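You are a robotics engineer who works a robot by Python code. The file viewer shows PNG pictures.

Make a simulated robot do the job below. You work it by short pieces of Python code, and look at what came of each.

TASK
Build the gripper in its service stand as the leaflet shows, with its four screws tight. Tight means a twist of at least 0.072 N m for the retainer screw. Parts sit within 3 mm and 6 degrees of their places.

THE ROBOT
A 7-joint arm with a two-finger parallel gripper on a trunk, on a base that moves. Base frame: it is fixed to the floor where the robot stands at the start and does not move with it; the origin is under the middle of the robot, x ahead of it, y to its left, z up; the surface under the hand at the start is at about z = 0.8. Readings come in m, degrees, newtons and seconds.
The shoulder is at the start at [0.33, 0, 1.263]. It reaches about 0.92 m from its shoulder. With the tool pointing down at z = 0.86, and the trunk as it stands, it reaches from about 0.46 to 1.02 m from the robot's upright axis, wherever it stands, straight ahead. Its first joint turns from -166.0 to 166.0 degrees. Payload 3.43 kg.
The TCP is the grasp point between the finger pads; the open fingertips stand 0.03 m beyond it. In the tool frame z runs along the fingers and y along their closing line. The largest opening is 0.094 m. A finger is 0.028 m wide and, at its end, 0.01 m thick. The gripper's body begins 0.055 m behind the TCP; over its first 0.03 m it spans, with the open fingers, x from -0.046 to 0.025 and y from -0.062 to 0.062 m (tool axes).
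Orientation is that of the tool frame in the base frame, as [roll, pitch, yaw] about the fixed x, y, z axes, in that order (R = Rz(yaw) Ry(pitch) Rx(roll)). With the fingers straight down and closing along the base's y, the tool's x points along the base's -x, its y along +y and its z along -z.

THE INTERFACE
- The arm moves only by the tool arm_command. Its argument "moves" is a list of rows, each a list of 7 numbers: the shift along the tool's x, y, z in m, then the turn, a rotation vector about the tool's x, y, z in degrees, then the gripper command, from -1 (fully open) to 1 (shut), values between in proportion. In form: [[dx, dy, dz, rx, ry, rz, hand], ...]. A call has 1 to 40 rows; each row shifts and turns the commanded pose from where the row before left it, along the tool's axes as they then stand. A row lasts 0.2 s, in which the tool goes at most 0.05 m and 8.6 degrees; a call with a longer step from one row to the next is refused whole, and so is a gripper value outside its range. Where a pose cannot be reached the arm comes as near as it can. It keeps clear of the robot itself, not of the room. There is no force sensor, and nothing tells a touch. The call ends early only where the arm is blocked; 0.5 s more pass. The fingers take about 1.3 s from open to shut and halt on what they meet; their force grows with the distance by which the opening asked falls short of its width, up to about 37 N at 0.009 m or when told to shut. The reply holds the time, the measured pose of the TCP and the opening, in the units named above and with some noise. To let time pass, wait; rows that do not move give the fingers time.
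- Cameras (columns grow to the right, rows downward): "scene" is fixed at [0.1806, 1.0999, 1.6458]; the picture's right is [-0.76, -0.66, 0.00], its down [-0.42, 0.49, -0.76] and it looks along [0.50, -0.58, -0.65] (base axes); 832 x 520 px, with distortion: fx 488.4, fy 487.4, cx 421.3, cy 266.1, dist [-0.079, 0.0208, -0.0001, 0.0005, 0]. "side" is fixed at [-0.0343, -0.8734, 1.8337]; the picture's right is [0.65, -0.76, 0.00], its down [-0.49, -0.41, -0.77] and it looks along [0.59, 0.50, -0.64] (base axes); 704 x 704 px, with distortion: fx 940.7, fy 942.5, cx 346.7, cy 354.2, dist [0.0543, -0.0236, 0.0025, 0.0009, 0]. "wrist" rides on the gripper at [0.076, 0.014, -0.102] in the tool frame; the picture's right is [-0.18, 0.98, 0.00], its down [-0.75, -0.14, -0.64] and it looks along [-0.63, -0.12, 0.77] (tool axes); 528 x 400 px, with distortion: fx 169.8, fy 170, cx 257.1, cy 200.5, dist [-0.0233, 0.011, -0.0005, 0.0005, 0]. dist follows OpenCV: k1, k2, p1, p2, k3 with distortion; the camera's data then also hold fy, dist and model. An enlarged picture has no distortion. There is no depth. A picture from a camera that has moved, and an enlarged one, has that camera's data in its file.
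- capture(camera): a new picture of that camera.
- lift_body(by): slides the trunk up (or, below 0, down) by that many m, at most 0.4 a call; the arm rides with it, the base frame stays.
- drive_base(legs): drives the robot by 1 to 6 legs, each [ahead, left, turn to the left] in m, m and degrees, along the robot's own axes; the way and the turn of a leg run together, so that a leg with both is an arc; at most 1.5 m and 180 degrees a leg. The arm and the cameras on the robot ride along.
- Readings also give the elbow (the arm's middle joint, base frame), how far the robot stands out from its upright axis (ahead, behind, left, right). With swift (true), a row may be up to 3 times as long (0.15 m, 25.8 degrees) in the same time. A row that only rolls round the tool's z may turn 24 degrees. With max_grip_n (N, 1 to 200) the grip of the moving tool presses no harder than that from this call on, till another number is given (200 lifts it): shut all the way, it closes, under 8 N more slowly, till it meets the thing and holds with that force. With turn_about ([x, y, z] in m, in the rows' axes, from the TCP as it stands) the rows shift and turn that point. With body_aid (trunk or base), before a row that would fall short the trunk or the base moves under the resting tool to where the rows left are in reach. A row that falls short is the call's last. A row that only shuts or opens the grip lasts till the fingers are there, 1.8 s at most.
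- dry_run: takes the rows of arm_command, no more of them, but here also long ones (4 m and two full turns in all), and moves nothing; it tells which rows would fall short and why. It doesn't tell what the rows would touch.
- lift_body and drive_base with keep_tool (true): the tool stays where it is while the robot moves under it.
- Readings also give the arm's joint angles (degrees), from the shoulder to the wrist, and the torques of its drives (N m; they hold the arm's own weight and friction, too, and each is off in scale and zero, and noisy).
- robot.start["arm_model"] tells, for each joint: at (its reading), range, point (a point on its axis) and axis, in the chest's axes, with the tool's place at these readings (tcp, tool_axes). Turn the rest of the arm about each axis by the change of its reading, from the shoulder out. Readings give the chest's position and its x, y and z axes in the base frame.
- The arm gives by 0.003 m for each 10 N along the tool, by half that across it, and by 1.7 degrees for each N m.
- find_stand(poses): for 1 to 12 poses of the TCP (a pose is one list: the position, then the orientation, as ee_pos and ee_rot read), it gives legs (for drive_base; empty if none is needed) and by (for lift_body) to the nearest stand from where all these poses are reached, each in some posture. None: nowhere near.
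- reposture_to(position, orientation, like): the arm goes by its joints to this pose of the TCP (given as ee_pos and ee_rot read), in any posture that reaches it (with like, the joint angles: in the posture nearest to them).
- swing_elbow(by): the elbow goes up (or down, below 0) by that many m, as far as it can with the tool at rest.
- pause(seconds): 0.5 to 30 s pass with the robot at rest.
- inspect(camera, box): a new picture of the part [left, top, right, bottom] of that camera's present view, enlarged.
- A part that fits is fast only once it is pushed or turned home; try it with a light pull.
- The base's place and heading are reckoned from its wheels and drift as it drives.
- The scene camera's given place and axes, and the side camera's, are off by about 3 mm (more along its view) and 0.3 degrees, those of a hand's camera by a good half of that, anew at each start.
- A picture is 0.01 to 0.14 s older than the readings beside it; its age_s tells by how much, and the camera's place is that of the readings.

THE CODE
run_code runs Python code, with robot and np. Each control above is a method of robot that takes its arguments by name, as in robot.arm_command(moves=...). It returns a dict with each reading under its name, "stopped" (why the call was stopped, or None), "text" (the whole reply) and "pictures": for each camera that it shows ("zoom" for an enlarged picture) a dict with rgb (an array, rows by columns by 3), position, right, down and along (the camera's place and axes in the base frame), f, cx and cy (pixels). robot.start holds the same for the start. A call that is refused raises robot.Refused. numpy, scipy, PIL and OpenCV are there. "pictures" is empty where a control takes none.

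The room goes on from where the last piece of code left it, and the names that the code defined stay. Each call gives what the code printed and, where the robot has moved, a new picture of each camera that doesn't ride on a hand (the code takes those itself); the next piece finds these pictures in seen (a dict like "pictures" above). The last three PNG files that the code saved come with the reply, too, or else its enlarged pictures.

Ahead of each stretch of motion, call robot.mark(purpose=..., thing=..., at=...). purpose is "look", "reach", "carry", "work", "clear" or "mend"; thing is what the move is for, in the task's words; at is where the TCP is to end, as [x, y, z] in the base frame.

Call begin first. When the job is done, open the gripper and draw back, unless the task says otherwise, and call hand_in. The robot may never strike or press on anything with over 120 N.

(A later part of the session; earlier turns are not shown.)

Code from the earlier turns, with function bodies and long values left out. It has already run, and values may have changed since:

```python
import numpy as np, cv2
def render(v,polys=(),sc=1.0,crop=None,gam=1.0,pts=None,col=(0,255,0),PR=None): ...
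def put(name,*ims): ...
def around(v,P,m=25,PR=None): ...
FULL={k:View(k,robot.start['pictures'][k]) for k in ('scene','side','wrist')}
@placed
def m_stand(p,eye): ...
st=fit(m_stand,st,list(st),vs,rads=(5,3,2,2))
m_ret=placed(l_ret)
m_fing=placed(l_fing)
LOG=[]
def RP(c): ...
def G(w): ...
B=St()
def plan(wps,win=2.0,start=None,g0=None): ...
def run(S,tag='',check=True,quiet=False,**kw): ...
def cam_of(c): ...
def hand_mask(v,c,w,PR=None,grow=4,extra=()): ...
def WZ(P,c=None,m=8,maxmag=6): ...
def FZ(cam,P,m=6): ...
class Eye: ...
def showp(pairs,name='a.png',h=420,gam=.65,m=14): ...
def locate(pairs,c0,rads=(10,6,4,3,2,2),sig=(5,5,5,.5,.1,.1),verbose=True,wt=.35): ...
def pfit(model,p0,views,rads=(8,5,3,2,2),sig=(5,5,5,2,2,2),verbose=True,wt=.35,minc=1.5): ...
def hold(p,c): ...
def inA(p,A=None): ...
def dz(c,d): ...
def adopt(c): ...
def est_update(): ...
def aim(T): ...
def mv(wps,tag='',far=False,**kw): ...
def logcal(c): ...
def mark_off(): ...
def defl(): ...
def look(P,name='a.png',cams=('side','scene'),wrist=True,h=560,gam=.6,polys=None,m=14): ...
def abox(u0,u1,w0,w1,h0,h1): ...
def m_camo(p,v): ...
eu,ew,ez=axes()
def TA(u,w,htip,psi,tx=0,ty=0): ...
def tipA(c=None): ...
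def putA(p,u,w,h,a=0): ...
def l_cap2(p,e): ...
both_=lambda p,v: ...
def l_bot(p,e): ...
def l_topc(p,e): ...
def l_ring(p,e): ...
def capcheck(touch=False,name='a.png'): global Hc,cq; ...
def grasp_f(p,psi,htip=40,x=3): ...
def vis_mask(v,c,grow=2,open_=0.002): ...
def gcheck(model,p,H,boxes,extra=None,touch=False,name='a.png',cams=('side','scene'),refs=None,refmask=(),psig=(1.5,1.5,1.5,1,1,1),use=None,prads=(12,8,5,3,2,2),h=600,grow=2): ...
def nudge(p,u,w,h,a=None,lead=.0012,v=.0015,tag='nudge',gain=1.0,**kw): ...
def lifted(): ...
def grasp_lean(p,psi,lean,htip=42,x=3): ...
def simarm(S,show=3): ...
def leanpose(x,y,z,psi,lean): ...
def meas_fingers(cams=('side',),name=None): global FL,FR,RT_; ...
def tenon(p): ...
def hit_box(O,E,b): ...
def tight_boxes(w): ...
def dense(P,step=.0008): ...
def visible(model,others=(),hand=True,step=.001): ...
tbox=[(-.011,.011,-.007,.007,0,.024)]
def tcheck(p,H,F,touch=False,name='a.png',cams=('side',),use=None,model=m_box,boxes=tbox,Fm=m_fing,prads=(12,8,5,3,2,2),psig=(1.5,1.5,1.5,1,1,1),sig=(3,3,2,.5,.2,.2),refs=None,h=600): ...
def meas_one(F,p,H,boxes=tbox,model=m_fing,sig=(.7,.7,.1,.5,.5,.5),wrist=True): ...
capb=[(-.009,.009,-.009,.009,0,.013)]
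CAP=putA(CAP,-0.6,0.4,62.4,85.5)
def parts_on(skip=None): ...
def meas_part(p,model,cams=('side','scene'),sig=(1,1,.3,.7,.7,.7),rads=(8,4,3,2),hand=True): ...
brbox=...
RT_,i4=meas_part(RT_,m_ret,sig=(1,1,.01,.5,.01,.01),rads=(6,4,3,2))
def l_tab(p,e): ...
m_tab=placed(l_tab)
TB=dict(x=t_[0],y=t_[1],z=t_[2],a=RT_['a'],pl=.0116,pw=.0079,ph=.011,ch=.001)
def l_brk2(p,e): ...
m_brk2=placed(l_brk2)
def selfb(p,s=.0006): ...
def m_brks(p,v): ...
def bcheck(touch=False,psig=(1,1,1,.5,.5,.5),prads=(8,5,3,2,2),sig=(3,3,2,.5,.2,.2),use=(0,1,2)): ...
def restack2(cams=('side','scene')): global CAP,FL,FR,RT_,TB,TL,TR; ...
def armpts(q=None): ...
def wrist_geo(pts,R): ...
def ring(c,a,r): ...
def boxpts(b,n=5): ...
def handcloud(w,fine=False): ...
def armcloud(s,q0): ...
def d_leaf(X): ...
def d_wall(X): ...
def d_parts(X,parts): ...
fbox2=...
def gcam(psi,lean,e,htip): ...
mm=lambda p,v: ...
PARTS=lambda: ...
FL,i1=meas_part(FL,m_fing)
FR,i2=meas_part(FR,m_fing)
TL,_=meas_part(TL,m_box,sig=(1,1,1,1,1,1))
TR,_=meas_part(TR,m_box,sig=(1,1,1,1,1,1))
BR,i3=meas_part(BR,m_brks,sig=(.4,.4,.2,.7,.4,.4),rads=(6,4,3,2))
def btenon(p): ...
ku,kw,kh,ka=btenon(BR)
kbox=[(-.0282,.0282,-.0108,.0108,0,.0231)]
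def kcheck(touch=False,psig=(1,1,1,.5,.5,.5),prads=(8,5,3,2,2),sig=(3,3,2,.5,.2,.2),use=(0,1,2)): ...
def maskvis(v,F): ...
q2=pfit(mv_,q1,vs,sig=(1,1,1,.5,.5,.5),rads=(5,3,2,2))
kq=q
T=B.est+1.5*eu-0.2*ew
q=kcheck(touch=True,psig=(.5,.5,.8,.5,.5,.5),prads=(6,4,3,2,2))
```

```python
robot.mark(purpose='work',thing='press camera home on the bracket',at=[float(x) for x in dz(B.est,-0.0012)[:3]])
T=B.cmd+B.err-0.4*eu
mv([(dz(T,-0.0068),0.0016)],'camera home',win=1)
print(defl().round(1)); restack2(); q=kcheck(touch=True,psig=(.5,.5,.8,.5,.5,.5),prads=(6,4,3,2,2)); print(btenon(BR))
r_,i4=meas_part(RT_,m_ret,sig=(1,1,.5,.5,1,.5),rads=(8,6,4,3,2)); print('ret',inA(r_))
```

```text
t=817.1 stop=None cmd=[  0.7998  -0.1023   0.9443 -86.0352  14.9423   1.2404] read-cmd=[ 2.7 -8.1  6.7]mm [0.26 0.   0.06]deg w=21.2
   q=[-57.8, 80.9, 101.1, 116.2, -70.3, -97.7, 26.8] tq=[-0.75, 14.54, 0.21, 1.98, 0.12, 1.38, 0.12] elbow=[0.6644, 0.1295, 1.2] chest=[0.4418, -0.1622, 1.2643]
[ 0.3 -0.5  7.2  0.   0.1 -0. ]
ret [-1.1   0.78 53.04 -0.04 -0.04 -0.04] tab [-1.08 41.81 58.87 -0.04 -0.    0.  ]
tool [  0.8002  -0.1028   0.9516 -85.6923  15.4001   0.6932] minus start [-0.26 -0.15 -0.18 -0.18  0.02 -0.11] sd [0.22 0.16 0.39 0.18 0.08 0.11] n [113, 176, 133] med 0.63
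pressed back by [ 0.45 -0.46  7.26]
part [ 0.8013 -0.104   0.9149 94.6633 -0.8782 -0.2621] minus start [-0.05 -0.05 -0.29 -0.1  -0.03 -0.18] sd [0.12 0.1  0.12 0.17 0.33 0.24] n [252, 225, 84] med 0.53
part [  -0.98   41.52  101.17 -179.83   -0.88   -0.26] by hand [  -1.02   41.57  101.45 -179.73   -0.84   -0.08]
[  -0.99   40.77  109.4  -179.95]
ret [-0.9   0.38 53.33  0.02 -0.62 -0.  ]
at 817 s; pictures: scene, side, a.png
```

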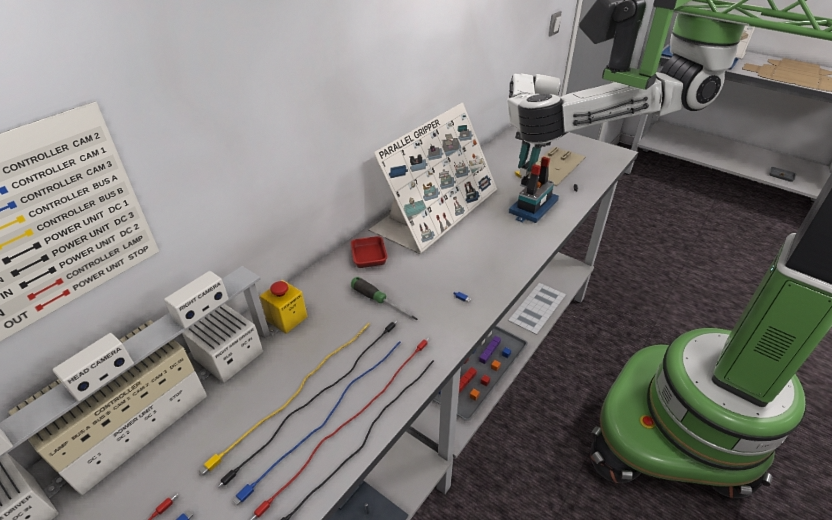

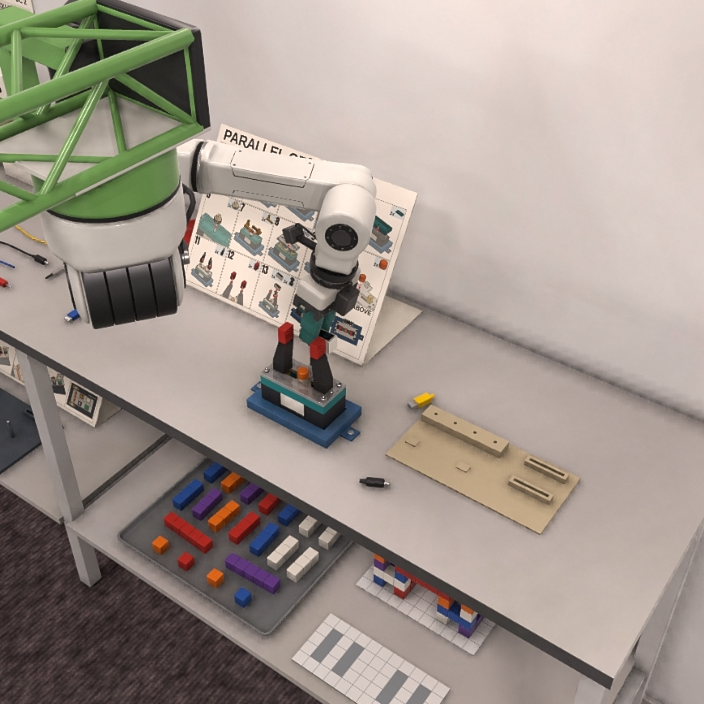

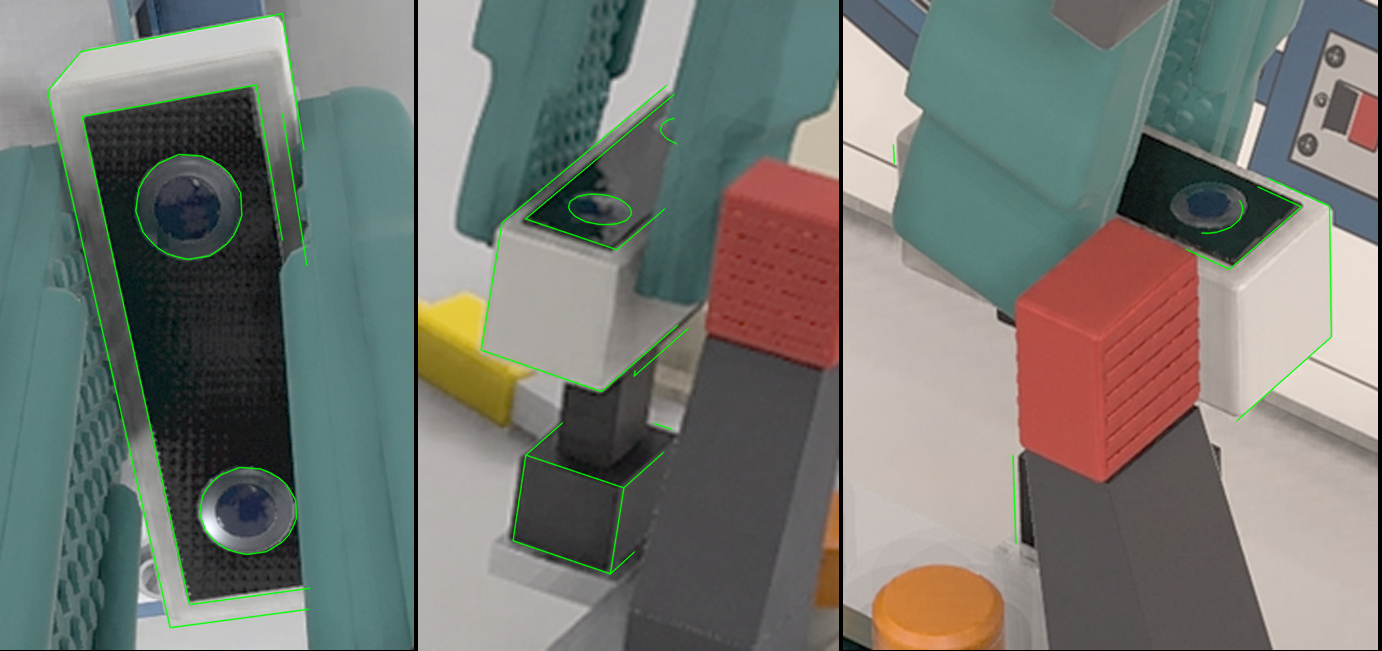

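```python
z0=B.est[2]-0.0003
T=B.cmd+B.err; T[2]=z0+0.0016
mv([(T,0.003)],'light pull',win=1)
print(defl().round(1)); restack2(); q=kcheck(touch=True,psig=(.5,.5,.8,.5,.5,.5),prads=(8,6,4,3,2,2)); print(btenon(BR))
r_,i4=meas_part(RT_,m_ret,sig=(1,1,.5,.5,1,.5),rads=(8,6,4,3,2)); print('ret',inA(r_))
```

```text
t=818.4 stop=None cmd=[  0.7998  -0.1023   0.9529 -86.0352  14.9423   1.2404] read-cmd=[ 2.7 -8.3 -0.1]mm [ 0.34 -0.18 -0.13]deg w=21.2
   q=[-58.3, 80.9, 100.9, 116.6, -70.5, -97.7, 26.9] tq=[0.17, 23.08, -7.12, 2.69, -0.73, -0.08, 0.05] elbow=[0.6603, 0.1302, 1.1965] chest=[0.4423, -0.1622, 1.2639]
[ 0.1 -0.9 -0.5  0.1 -0.2 -0.2]
ret [-0.93 -0.16 53.04  0.01 -0.04 -0.04] tab [-0.94 40.88 58.87  0.01 -0.    0.  ]
tool [  0.7998  -0.1022   0.9521 -85.7905  15.1104   1.1358] minus start [-0.15 -0.08 -0.09 -0.12 -0.03 -0.02] sd [0.22 0.16 0.38 0.19 0.08 0.11] n [111, 173, 134] med 0.58
pressed back by [ 0.03  0.11 -0.74]
part [ 0.8006 -0.1036  0.9161 94.6261 -0.2958  0.1194] minus start [ 0.02  0.03  0.34 -0.11  0.06 -0.05] sd [0.13 0.1  0.12 0.17 0.35 0.24] n [240, 220, 89] med 0.45
part [  -1.49   40.91  102.36 -179.87   -0.3     0.12] by hand [  -1.46   40.89  102.01 -179.76   -0.36    0.17]
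[  -0.99   40.77  109.4  -179.95]
ret [-0.93 -0.17 53.11  0.01 -0.01 -0.05]
at 818 s; pictures: scene, side, a.png
```

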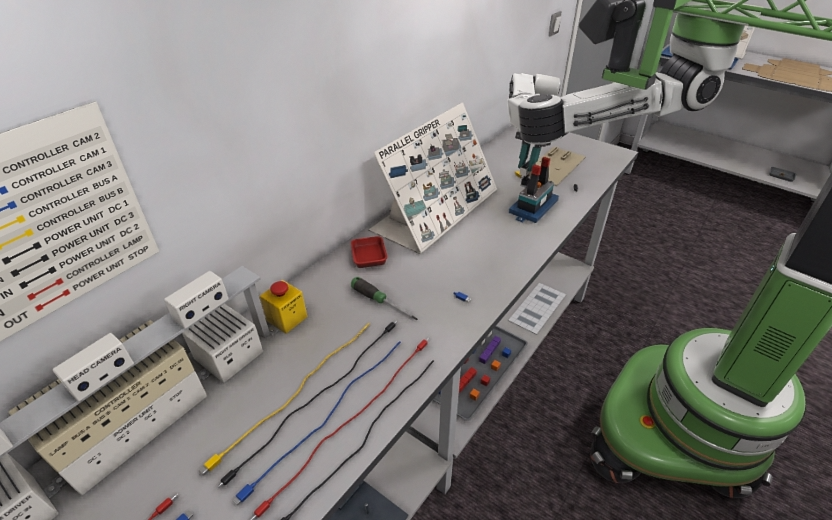

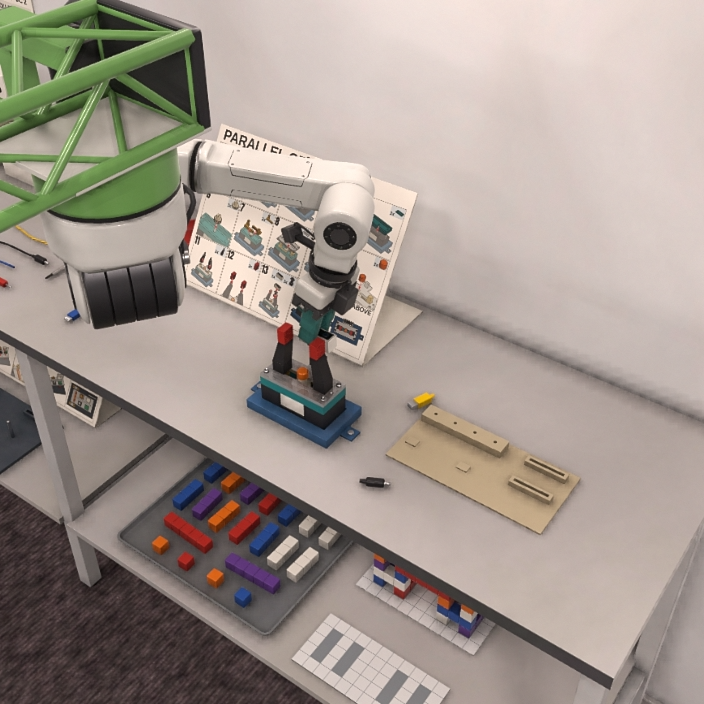

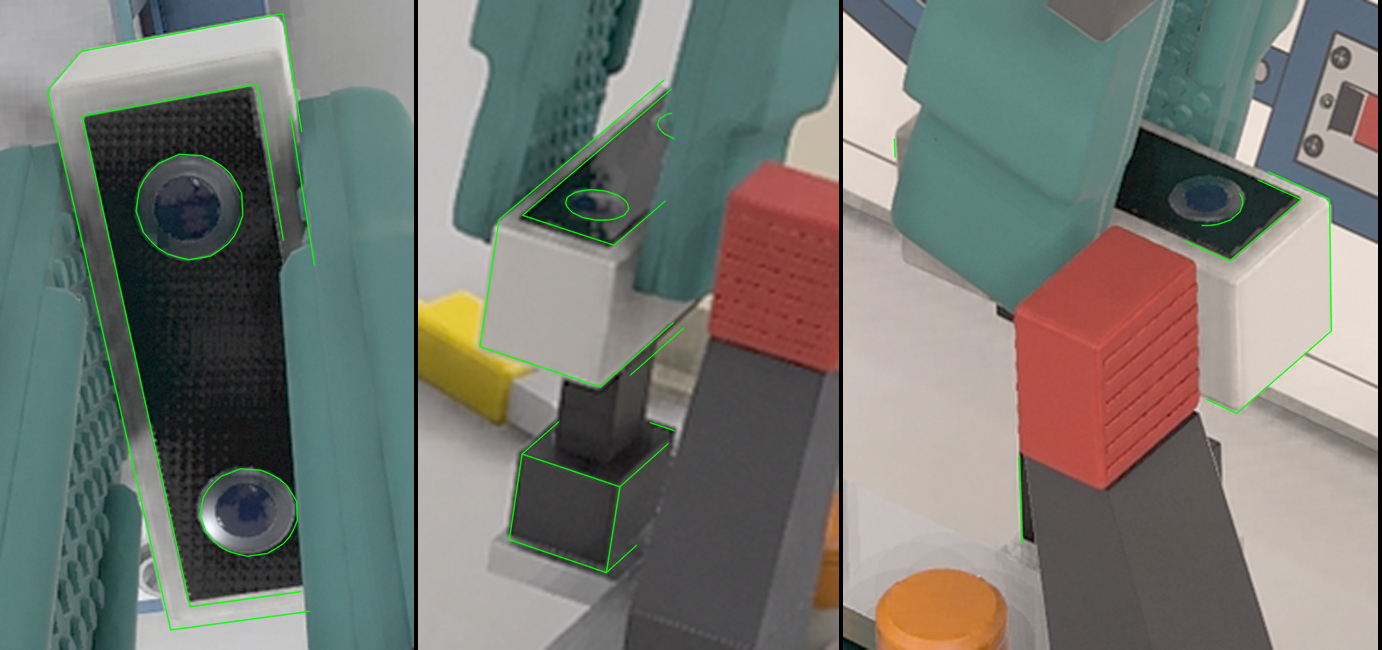

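```python
T=B.cmd+B.err+0.3*eu; T[2]+=0.0015
mv([(T,0.0015)],'light pull',win=1)
print(defl().round(1)); q=kcheck(touch=True,psig=(.5,.5,.8,.5,.5,.5),prads=(8,6,4,3,2,2)); print(btenon(BR))
r_,i4=meas_part(RT_,m_ret,sig=(1,1,1,.5,1,.5),rads=(8,6,4,3,2)); print('ret',inA(r_))
for l in LOG[-6:]: print(l['tag'],l['tq'])
```

```text
t=819.5 stop=None cmd=[  0.7998  -0.1026   0.9544 -86.0352  14.9423   1.2404] read-cmd=[ 1.5 -7.9  0.3]mm [ 0.2  -0.06 -0.45]deg w=21.2
   q=[-58.1, 81.1, 100.7, 117.0, -70.4, -98.0, 26.5] tq=[-0.09, 21.58, -6.61, 2.52, -1.05, -0.02, 0.11] elbow=[0.6626, 0.135, 1.2005] chest=[0.4423, -0.1621, 1.264]
[-1.5 -0.2  0.1  0.   0.  -0.5]
tool [  0.7993  -0.1027   0.9547 -85.7143  15.3602   0.8903] minus start [-0.23 -0.13 -0.12 -0.15  0.01 -0.09] sd [0.22 0.16 0.4  0.19 0.08 0.11] n [113, 173, 134] med 0.58
pressed back by [-0.47 -0.06  0.32]
part [ 0.8002 -0.1039  0.9183 94.6787 -0.5865 -0.031 ] minus start [-0.06  0.02  0.03 -0.09  0.05  0.03] sd [0.12 0.1  0.12 0.17 0.33 0.24] n [251, 223, 89] med 0.54
part [  -1.19   40.5   104.6  -179.82   -0.59   -0.03] by hand [  -1.17   40.55  104.57 -179.73   -0.64   -0.06]
[  -0.99   40.77  109.4  -179.95]
ret [-0.94 -0.17 53.12  0.02  0.01 -0.05]
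nudge [-0.24 21.37 -6.9   2.45 -1.02  0.01  0.04]
camera down [-0.11 21.44 -6.74  2.55 -1.09 -0.02  0.1 ]
camera down [ 0.4  21.53 -6.26  2.45 -0.85  0.23  0.  ]
camera home [-0.75 14.54  0.21  1.98  0.12  1.38  0.12]
light pull [ 0.17 23.08 -7.12  2.69 -0.73 -0.08  0.05]
light pull [-0.09 21.58 -6.61  2.52 -1.05 -0.02  0.11]
at 819 s; pictures: scene, side, a.png
```

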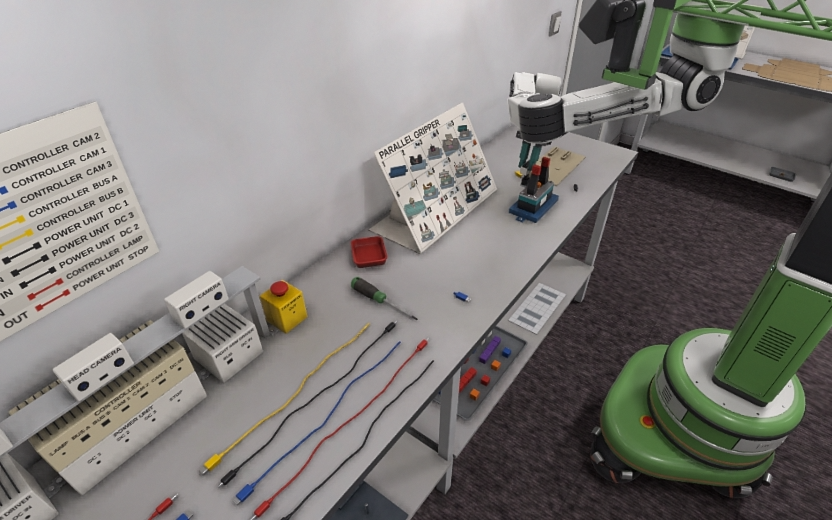

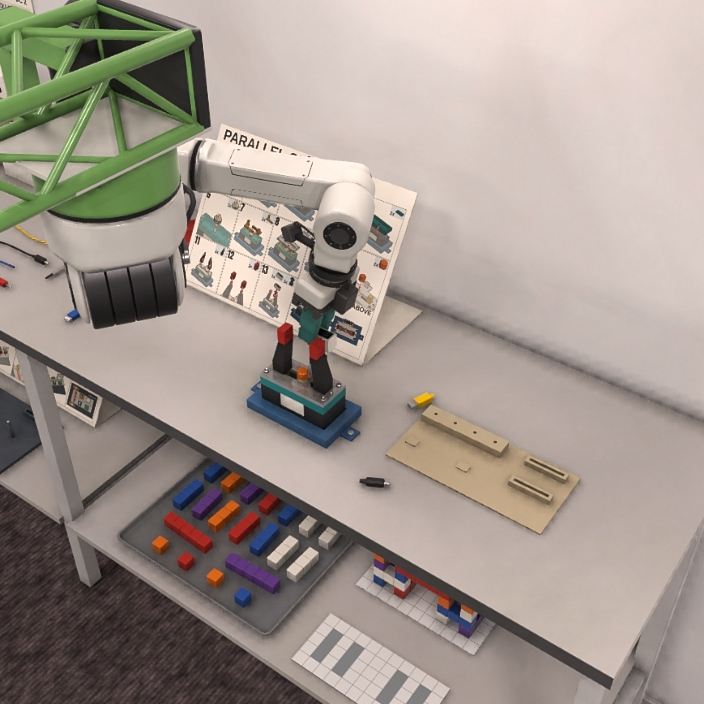

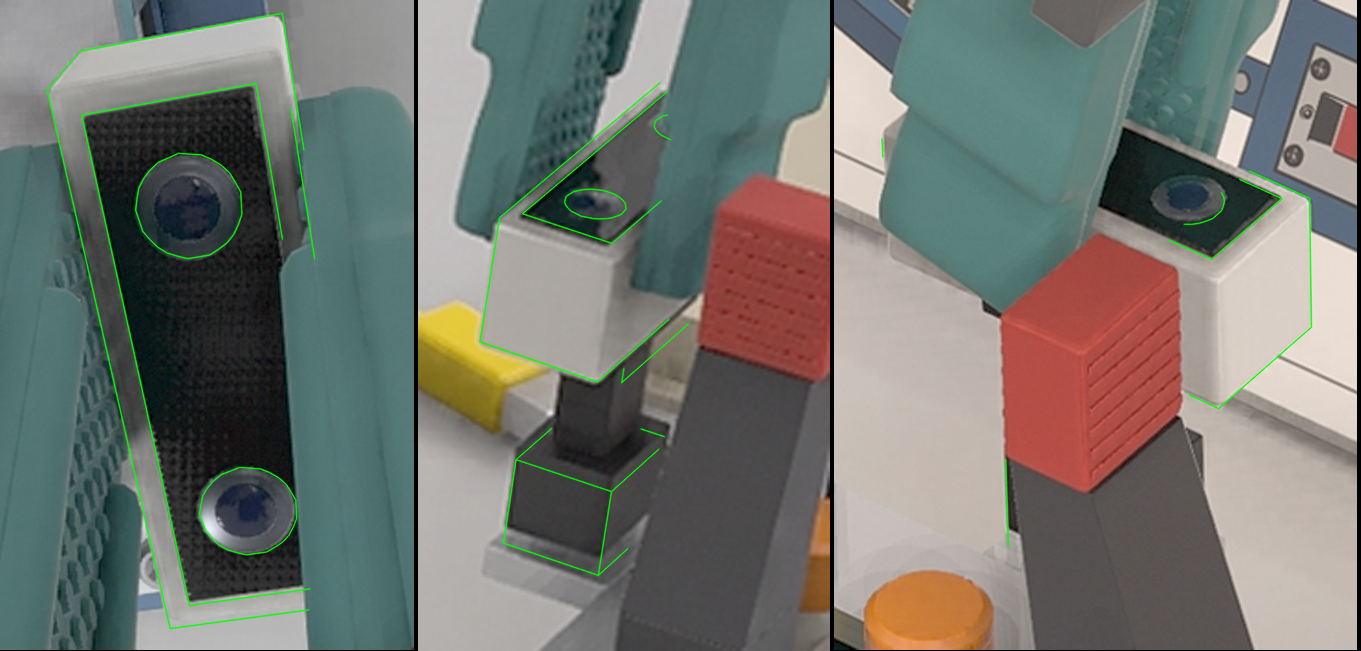

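```python
b0=dict(BR); b0['z']+=0.003
oth=[x for x in PARTS() if x[0] is not BR]+[(q,[(-.029,.029,-.0115,.0115,-.0005,.024)])]
mb=visible(m_brks,oth); vs=[FZ(k,m_brk2(b0,FULL[k])+m_tab(TB,FULL[k])) for k in('scene','side')]
for v in vs: v.m=None
b1=pfit(mb,b0,vs,sig=(.5,.7,1.5,.5,.7,.7),rads=(10,6,4,3,2)); print('bracket',inA(b1),'camera',inA(q),'tab',inA(TB))
put('a.png',render(vs[0],(),1.2,around(vs[0],m_brk2(b1,vs[0]),60),.6),render(vs[0],mb(b1,vs[0]),1.2,around(vs[0],m_brk2(b1,vs[0]),60),.6))
```

```text
part [ 0.8005 -0.1041  0.8757 94.5404  0.0754  0.1111] minus start [ 0.01  0.04  0.03 -0.    0.02  0.02] sd [0.22 0.28 0.33 0.49 0.56 0.66] n [122, 10] med 0.36
bracket [  -0.95   40.74   61.98 -179.96    0.08    0.11] camera [  -1.19   40.5   104.6  -179.82   -0.59   -0.03] tab [-0.94 40.88 58.87  0.01 -0.    0.  ]
at 819 s; pictures: a.png
```

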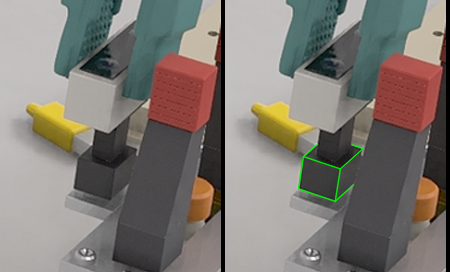

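```python
adopt(B.est); mark_off(); z0=B.est[2]-0.0031
robot.mark(purpose='mend',thing='press camera bracket home again',at=[float(x) for x in dz(B.est,-0.0031)[:3]])
T=B.est-0.1*ew
S=plan([(aim(dz(T,-0.0107)),0.0016)],1); S=np.vstack([S,S[-1:]])
run(S,'bracket home again'); est_update()
print(defl().round(1)); restack2(); q=kcheck(touch=True,psig=(.5,.5,.8,.5,.5,.5),prads=(8,6,4,3,2,2))
r_,i4=meas_part(RT_,m_ret,sig=(1,1,.5,.5,1,.5),rads=(8,6,4,3,2)); print('ret',inA(r_))
def meas_br(q):
    oth=[x for x in PARTS() if x[0] is not BR]+[(q,[(-.029,.029,-.0115,.0115,-.0005,.024)])]
    mb=visible(m_brks,oth); vs=[FZ(k,m_brk2(BR,FULL[k])+m_tab(TB,FULL[k])) for k in('scene','side')]
    for v in vs: v.m=None
    b1=pfit(mb,BR,vs,sig=(.3,.7,1.5,.5,.7,.7),rads=(10,6,4,3,2)); print('bracket',inA(b1))
    cr=around(vs[0],m_brk2(b1,vs[0]),40); put('b.png',render(vs[0],(),3,cr,.6),render(vs[0],mb(b1,vs[0]),3,cr,.6)); return b1
b1=meas_br(q)
```

```text
t=821.4 stop=None cmd=[  0.7992  -0.1027   0.944  -86.0352  14.9423   1.2404] read-cmd=[ 2.3 -7.5  7.2]mm [ 0.2   0.04 -0.44]deg w=21.2
   q=[-57.9, 80.8, 101.0, 116.6, -69.9, -97.9, 26.5] tq=[0.23, 15.33, -0.66, 1.79, -0.25, 1.9, 0.04] elbow=[0.665, 0.1309, 1.1984] chest=[0.4424, -0.1617, 1.264]
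[ 0.5 -0.7  7.4 -0.   0.1 -0. ]
ret [-1.04  0.54 53.04 -0.02 -0.04 -0.04] tab [-1.03 41.58 58.87 -0.02 -0.    0.  ]
tool [  0.7997  -0.1029   0.9515 -85.632   15.5212   0.4781] minus start [-0.25 -0.16 -0.15 -0.18  0.03 -0.11] sd [0.22 0.15 0.4  0.19 0.08 0.11] n [111, 176, 123] med 0.64
pressed back by [ 0.41 -0.18  7.56]
part [ 0.8009 -0.104   0.9149 94.6633 -1.1433 -0.4156] minus start [-0.03 -0.02 -0.24 -0.13 -0.06 -0.23] sd [0.12 0.1  0.13 0.17 0.34 0.24] n [250, 227, 80] med 0.55
part [  -1.02   41.09  101.2  -179.83   -1.14   -0.42] by hand [  -1.04   41.13  101.44 -179.7    -1.08   -0.18]
ret [-0.88  0.24 53.27  0.03 -0.49 -0.  ]
part [ 0.8008 -0.1043  0.8722 94.4864  0.4321  0.0628] minus start [ 0.29 -0.11 -0.4  -0.06  0.38 -0.03] sd [0.2  0.29 0.36 0.49 0.56 0.66] n [108, 14] med 0.28
bracket [ -0.77  41.01  58.54 179.99   0.43   0.06]
at 821 s; pictures: scene, side, a.png, b.png
```

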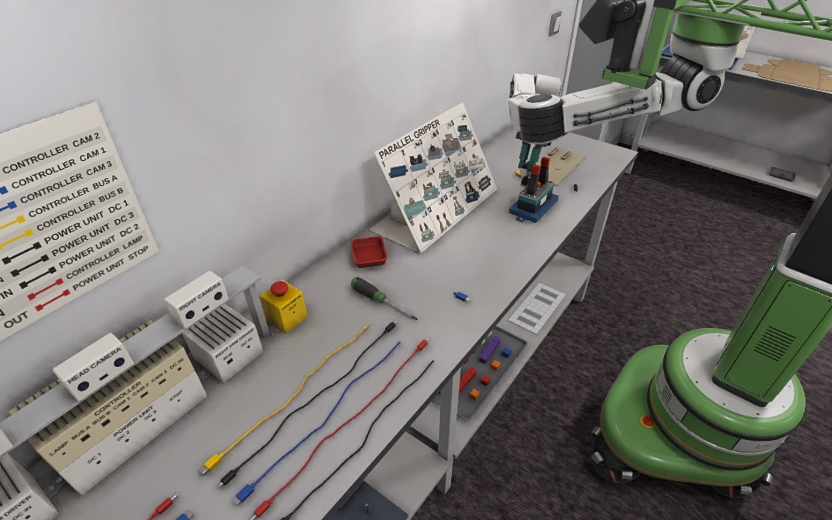

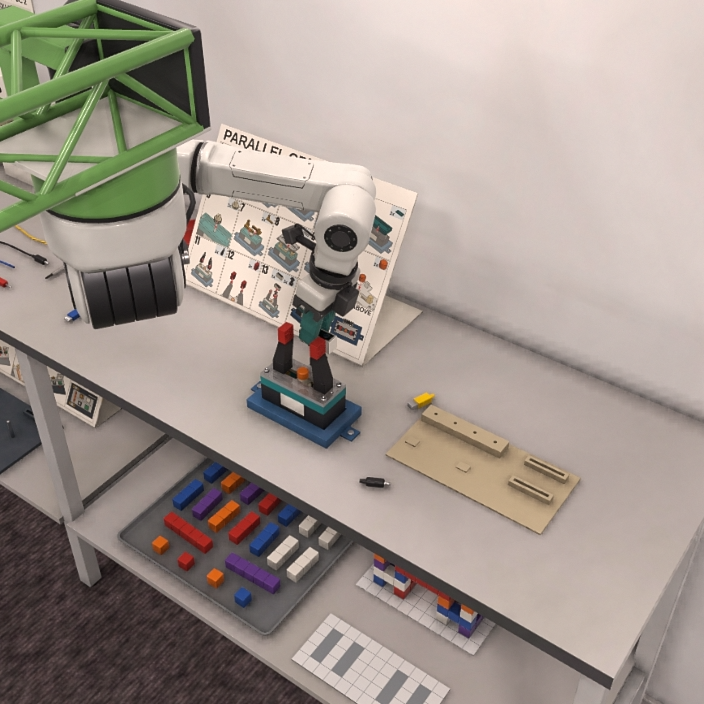

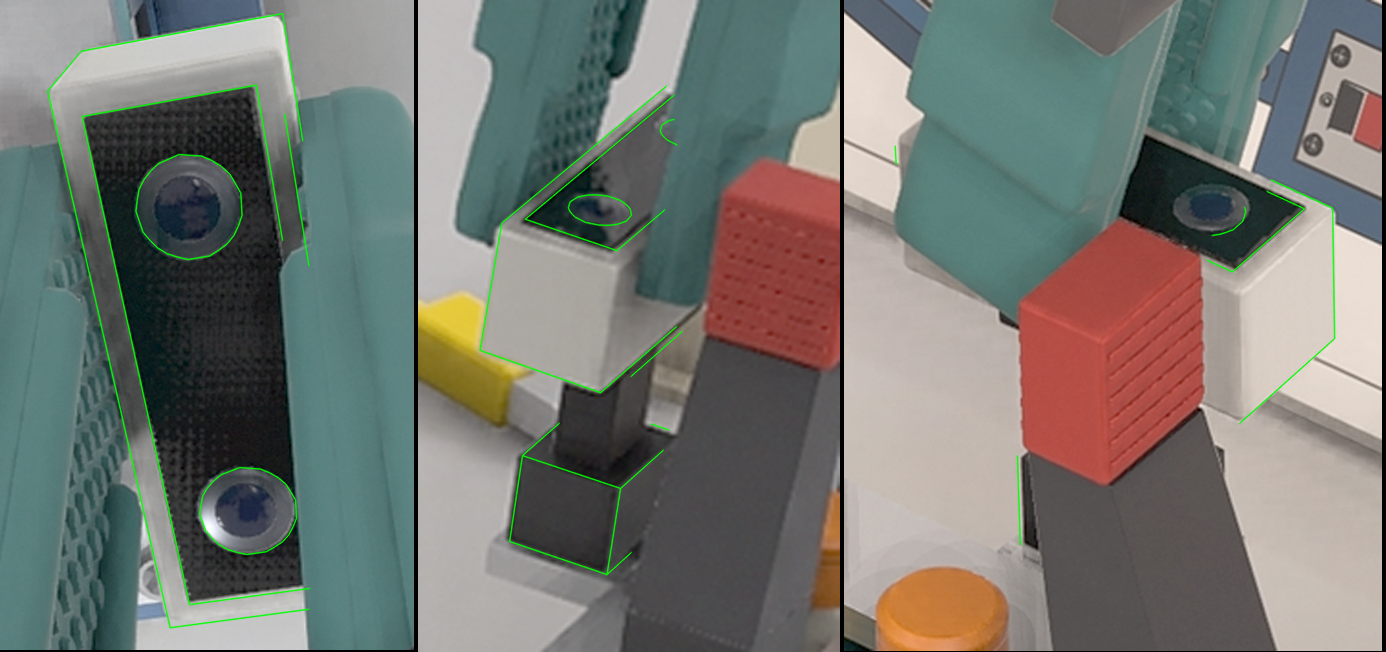

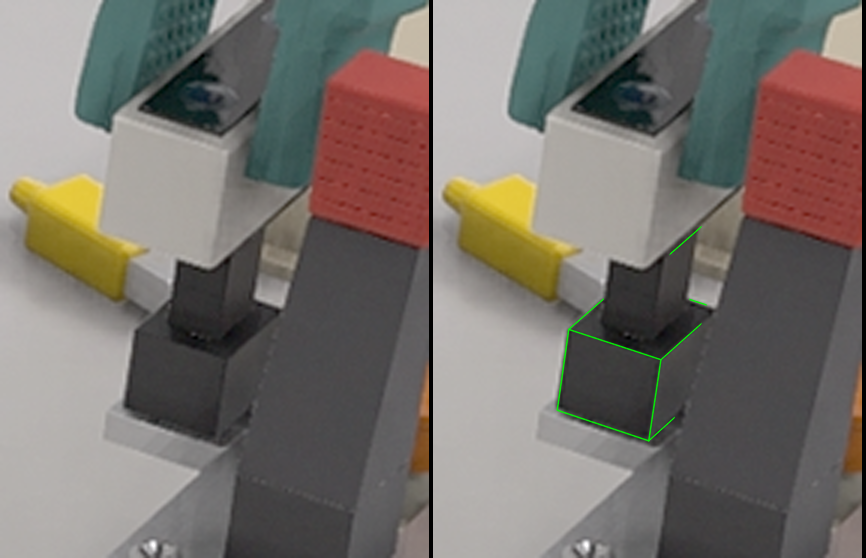

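```python
CM=dict(q)
T=B.cmd+B.err; T[2]=B.est[2]-0.0016
robot.mark(purpose='clear',thing='camera',at=[float(x) for x in dz(T,0.05)[:3]])
S=plan([(aim(T),0.0022)],1); S=np.vstack([S,np.r_[aim(T),G(0.028)]]); run(S,'let go camera',quiet=True); est_update(); print(B.r['width'])
restack2(); CM=putA(CM,-0.95,40.8,101.5,180)
PARTS=lambda:[(FL,fbox2),(FR,fbox2),(TL,tbox),(TR,tbox),(CAP,capb),(BR,brbox),(CM,kbox)]
tu,tw_=inA(TR)[:2]; print('right tip',inA(TR))
Tp=TA(tu,tw_,146+5.5,-85.5)
w1=dz(B.est+1*ew,0.052); w2=dz(Tp,0.009)
S=plan([(aim(w1),0.018),(aim(w2),0.016,None,6),(aim(Tp),0.005)],2); S[3:,6]=1.0
dm=[d_parts(handcloud(.028,True)@RP(s).T+s[:3],PARTS()) for s in S]; print((np.array(dm)*1e3).round(1))
assert min(dm[1:])>.0028
robot.mark(purpose='mend',thing='press right red tip home again',at=[float(x) for x in dz(Tp,-0.0055)[:3]])
run(S,'over right tip'); est_update()
def hloc(touch=False):
    exp=B.cmd+B.err; B.est=exp.copy()
    if touch: B.est[2]+=max(defl()[2],0)/1000
    oth=lambda skip=None:[x for x in PARTS() if x[0] is not skip]
    e=Eye(cam_of(B.est)[0]); prs=[(WZ(m(p,e),m=12),visible(m,(lambda p=p:oth(p)),step=st_),p) for m,p,st_ in((m_ret,RT_,.002),(m_stand,st,.004),(m_camo,CM,.0015))]
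    for v,_,_ in prs: v.m=hand_mask(v,B.est,B.r['width'],grow=3)
    c=B.est
    for rads in((20,12,6),(4,3,2)): c=locate(prs,c,rads=rads,sig=(3,3,2,.5,.2,.2),verbose=rads[0]==4); B.est=c
    if touch: print('pressed back by',((c-exp)[:3]*1000).round(2))
    else: logcal(c); adopt(c); mark_off()
    B.prs=prs; print('fingertips in A',tipA())
hloc(); showp(B.prs,'b.png'); look(abox(-55,55,-20,55,95,165),'a.png')
```

```text
0.0282
ret [-0.92 -0.15 53.04 -0.01 -0.04 -0.04] tab [-0.92 40.89 58.87 -0.01 -0.    0.  ]
right tip [ 29.83  -0.46 121.97  91.32   0.29  -0.6 ]
[ 1.9  2.2  4.6 14.8 13.4 13.1 13.5 10.7  7.3  6.1]
Traceback (most recent call last):
  File "code261", line 12, in <module>
    assert min(dm[1:])>.0028
           ^^^^^^^^^^^^^^^^^
AssertionError
at 823 s; pictures: scene, side, 2675_zoom.png, 2676_zoom.png
```

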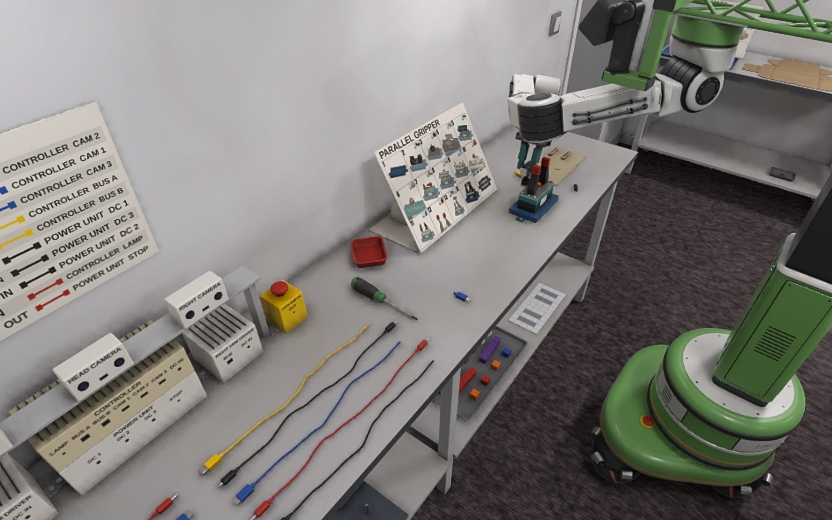

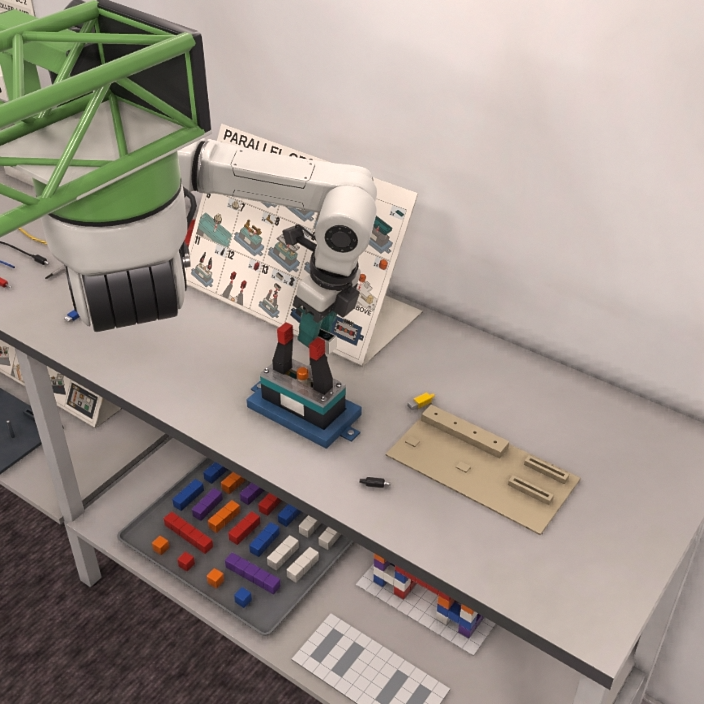

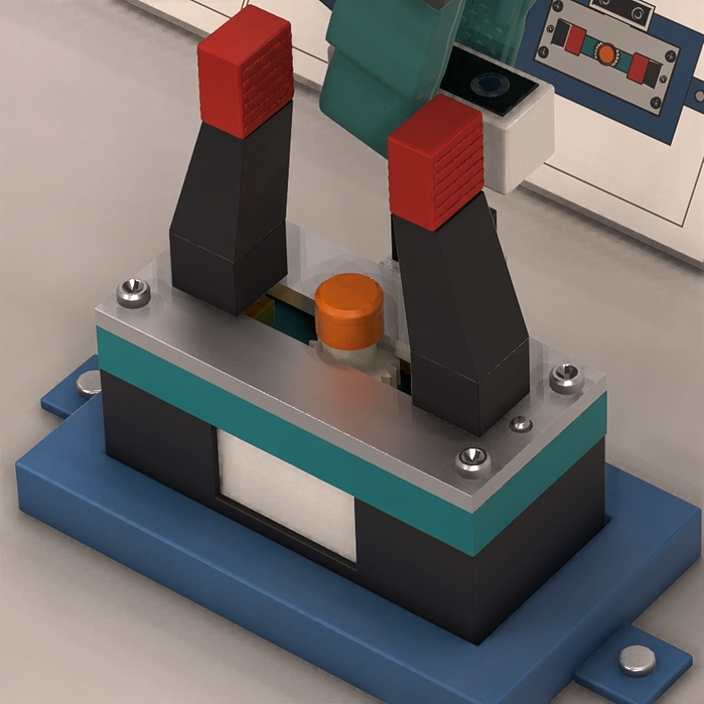

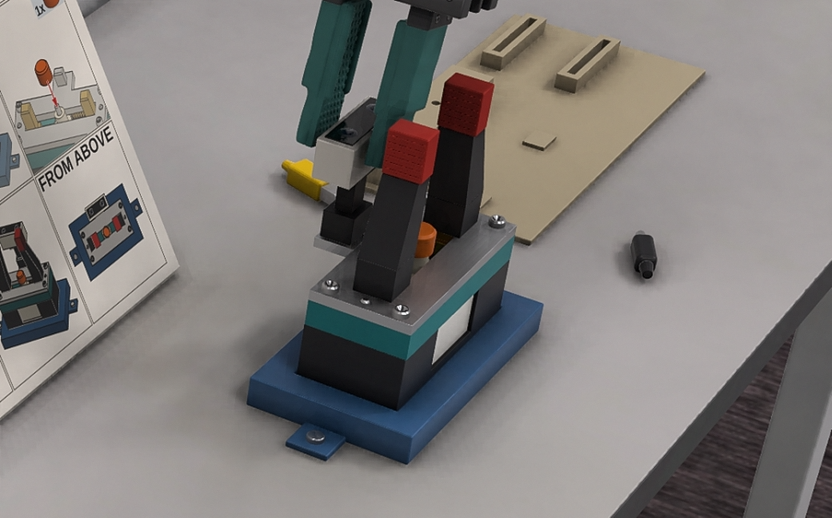

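```python
robot.mark(purpose='mend',thing='press right red tip home again',at=[float(x) for x in dz(Tp,-0.0055)[:3]])
run(S,'over right tip'); est_update()
def hloc(touch=False):
    exp=B.cmd+B.err; B.est=exp.copy()
    if touch: B.est[2]+=max(defl()[2],0)/1000
    oth=lambda skip=None:[x for x in PARTS() if x[0] is not skip]
    e=Eye(cam_of(B.est)[0]); prs=[(WZ(m(p,e),m=12),visible(m,(lambda p=p:oth(p)),step=st_),p) for m,p,st_ in((m_ret,RT_,.002),(m_fing,FL,.0015),(m_camo,CM,.0015))]
    for v,_,_ in prs: v.m=hand_mask(v,B.est,B.r['width'],grow=3)
    c=B.est
    for rads in((20,12,6),(4,3,2)): c=locate(prs,c,rads=rads,sig=(3,3,2,.5,.2,.2),verbose=rads[0]==4); B.est=c
    if touch: print('pressed back by',((c-exp)[:3]*1000).round(2))
    else: logcal(c); adopt(c); mark_off()
    B.prs=prs; print('fingertips in A',tipA())
hloc(); showp(B.prs,'b.png'); look(abox(-55,55,-20,55,95,165),'a.png')
```

```text
t=825.3 stop=None cmd=[  0.7618  -0.1381   0.9939 -85.8209  -0.4179   0.35  ] read-cmd=[ 3.5 -8.5 -1.8]mm [ 0.42 -0.   -0.08]deg w=0.0
   q=[-65.1, 77.6, 93.9, 125.7, -78.0, -93.7, 25.7] tq=[-0.29, 19.33, -6.41, 2.62, -1.26, 0.43, 0.08] elbow=[0.6238, 0.1531, 1.186] chest=[0.443, -0.1624, 1.2647]
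tool [  0.7642  -0.1392   0.9942 -84.9868  -0.4035  -0.0877] minus start [-0.03  0.03 -0.06  0.02 -0.03 -0.04] sd [0.15 0.21 0.29 0.09 0.12 0.09] n [211, 97, 242] med 0.34
fingertips in A [ 31.38   1.83 151.76   0.52]
at 825 s; pictures: scene, side, b.png, a.png
```

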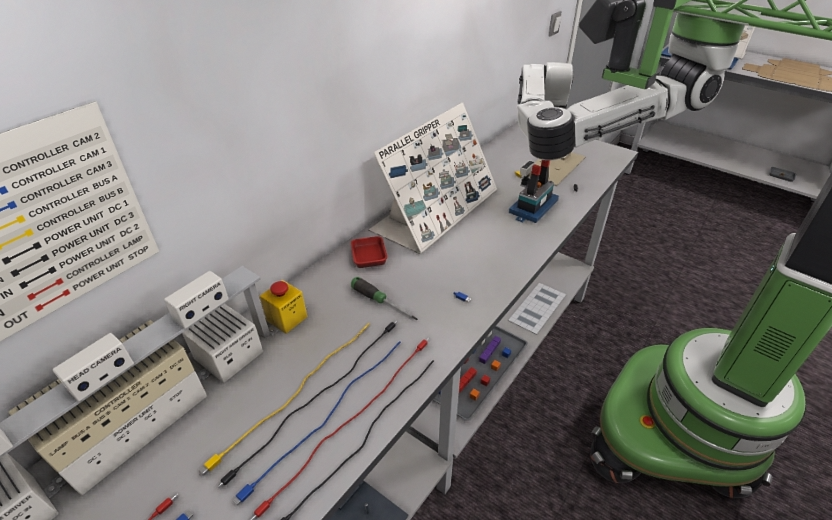

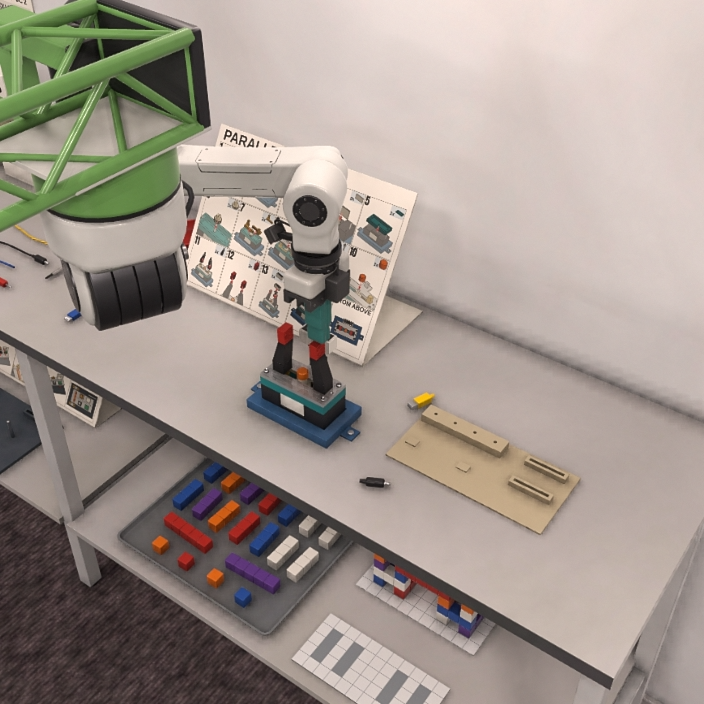

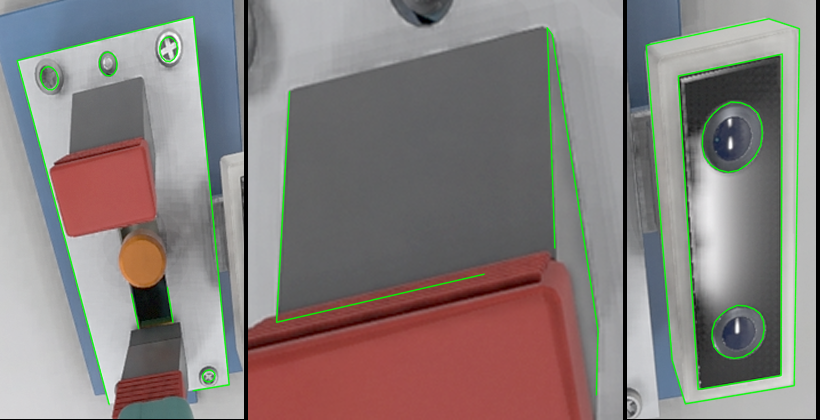

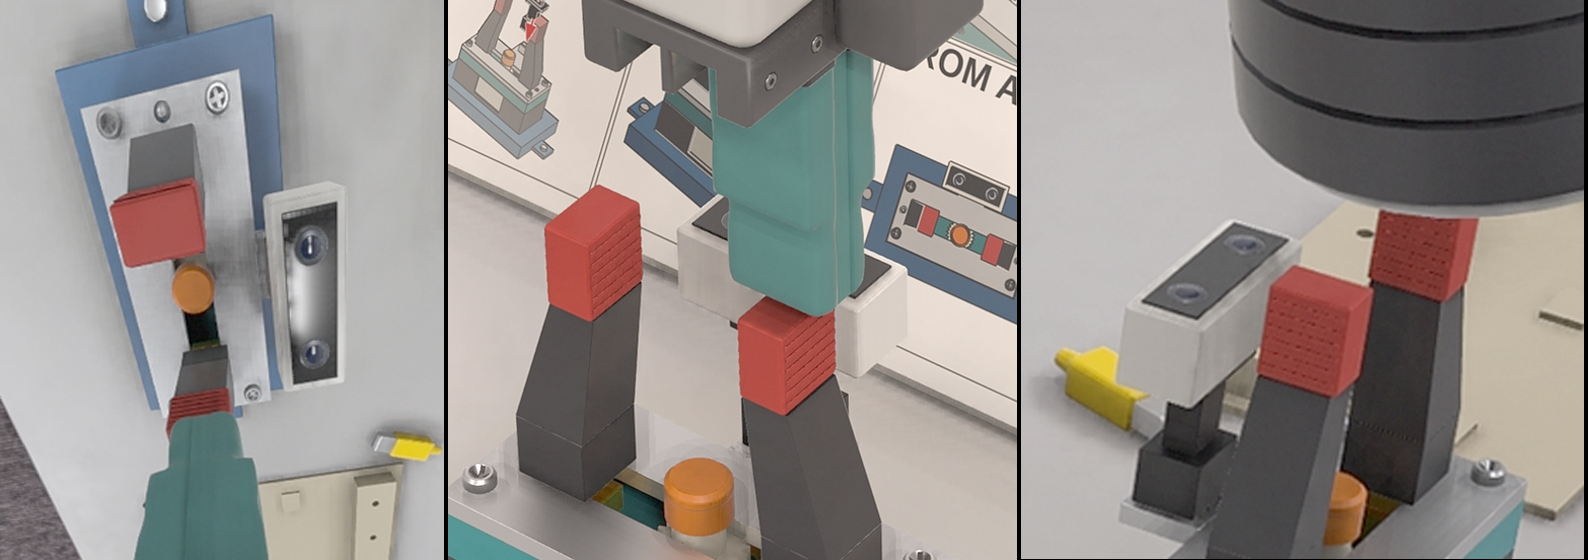

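```python
def press_tip(P):
    s=tipA(); tu,tw_=inA(P)[:2]
    T=B.est+(tu-s[0])*.9*eu+(tw_-s[1])*.9*ew; T[2]+=(145.8-s[2])/1000
    mv([(dz(T,0.002),0.002),(dz(T,-0.0068),0.0018)],'press tip',win=1); print(defl().round(1)); hloc(touch=True)
press_tip(TR); look(abox(10,55,-20,25,100,165),'a.png')
```

```text
t=827.2 stop=None cmd=[  0.762   -0.138    0.9814 -85.8209  -0.4179   0.35  ] read-cmd=[ 0.3 -5.6  5.6]mm [ 0.52  0.12 -0.37]deg w=0.0
   q=[-65.8, 77.8, 95.3, 125.9, -77.2, -92.6, 25.8] tq=[-0.23, 15.35, -0.22, 1.52, 0.45, 0.61, 0.06] elbow=[0.6228, 0.154, 1.1844] chest=[0.4425, -0.1625, 1.2652]
[-1.1  1.2  6.8  0.   0.1 -0.2]
tool [  0.7617  -0.1368   0.9881 -84.9891  -0.4059  -0.2709] minus start [-0.12  0.15 -0.01 -0.08 -0.04 -0.04] sd [0.15 0.19 0.28 0.09 0.12 0.1 ] n [206, 90, 241] med 0.33
pressed back by [-0.35  1.14  6.73]
fingertips in A [ 28.83  -0.4  145.73   0.51]
at 827 s; pictures: scene, side, a.png
```

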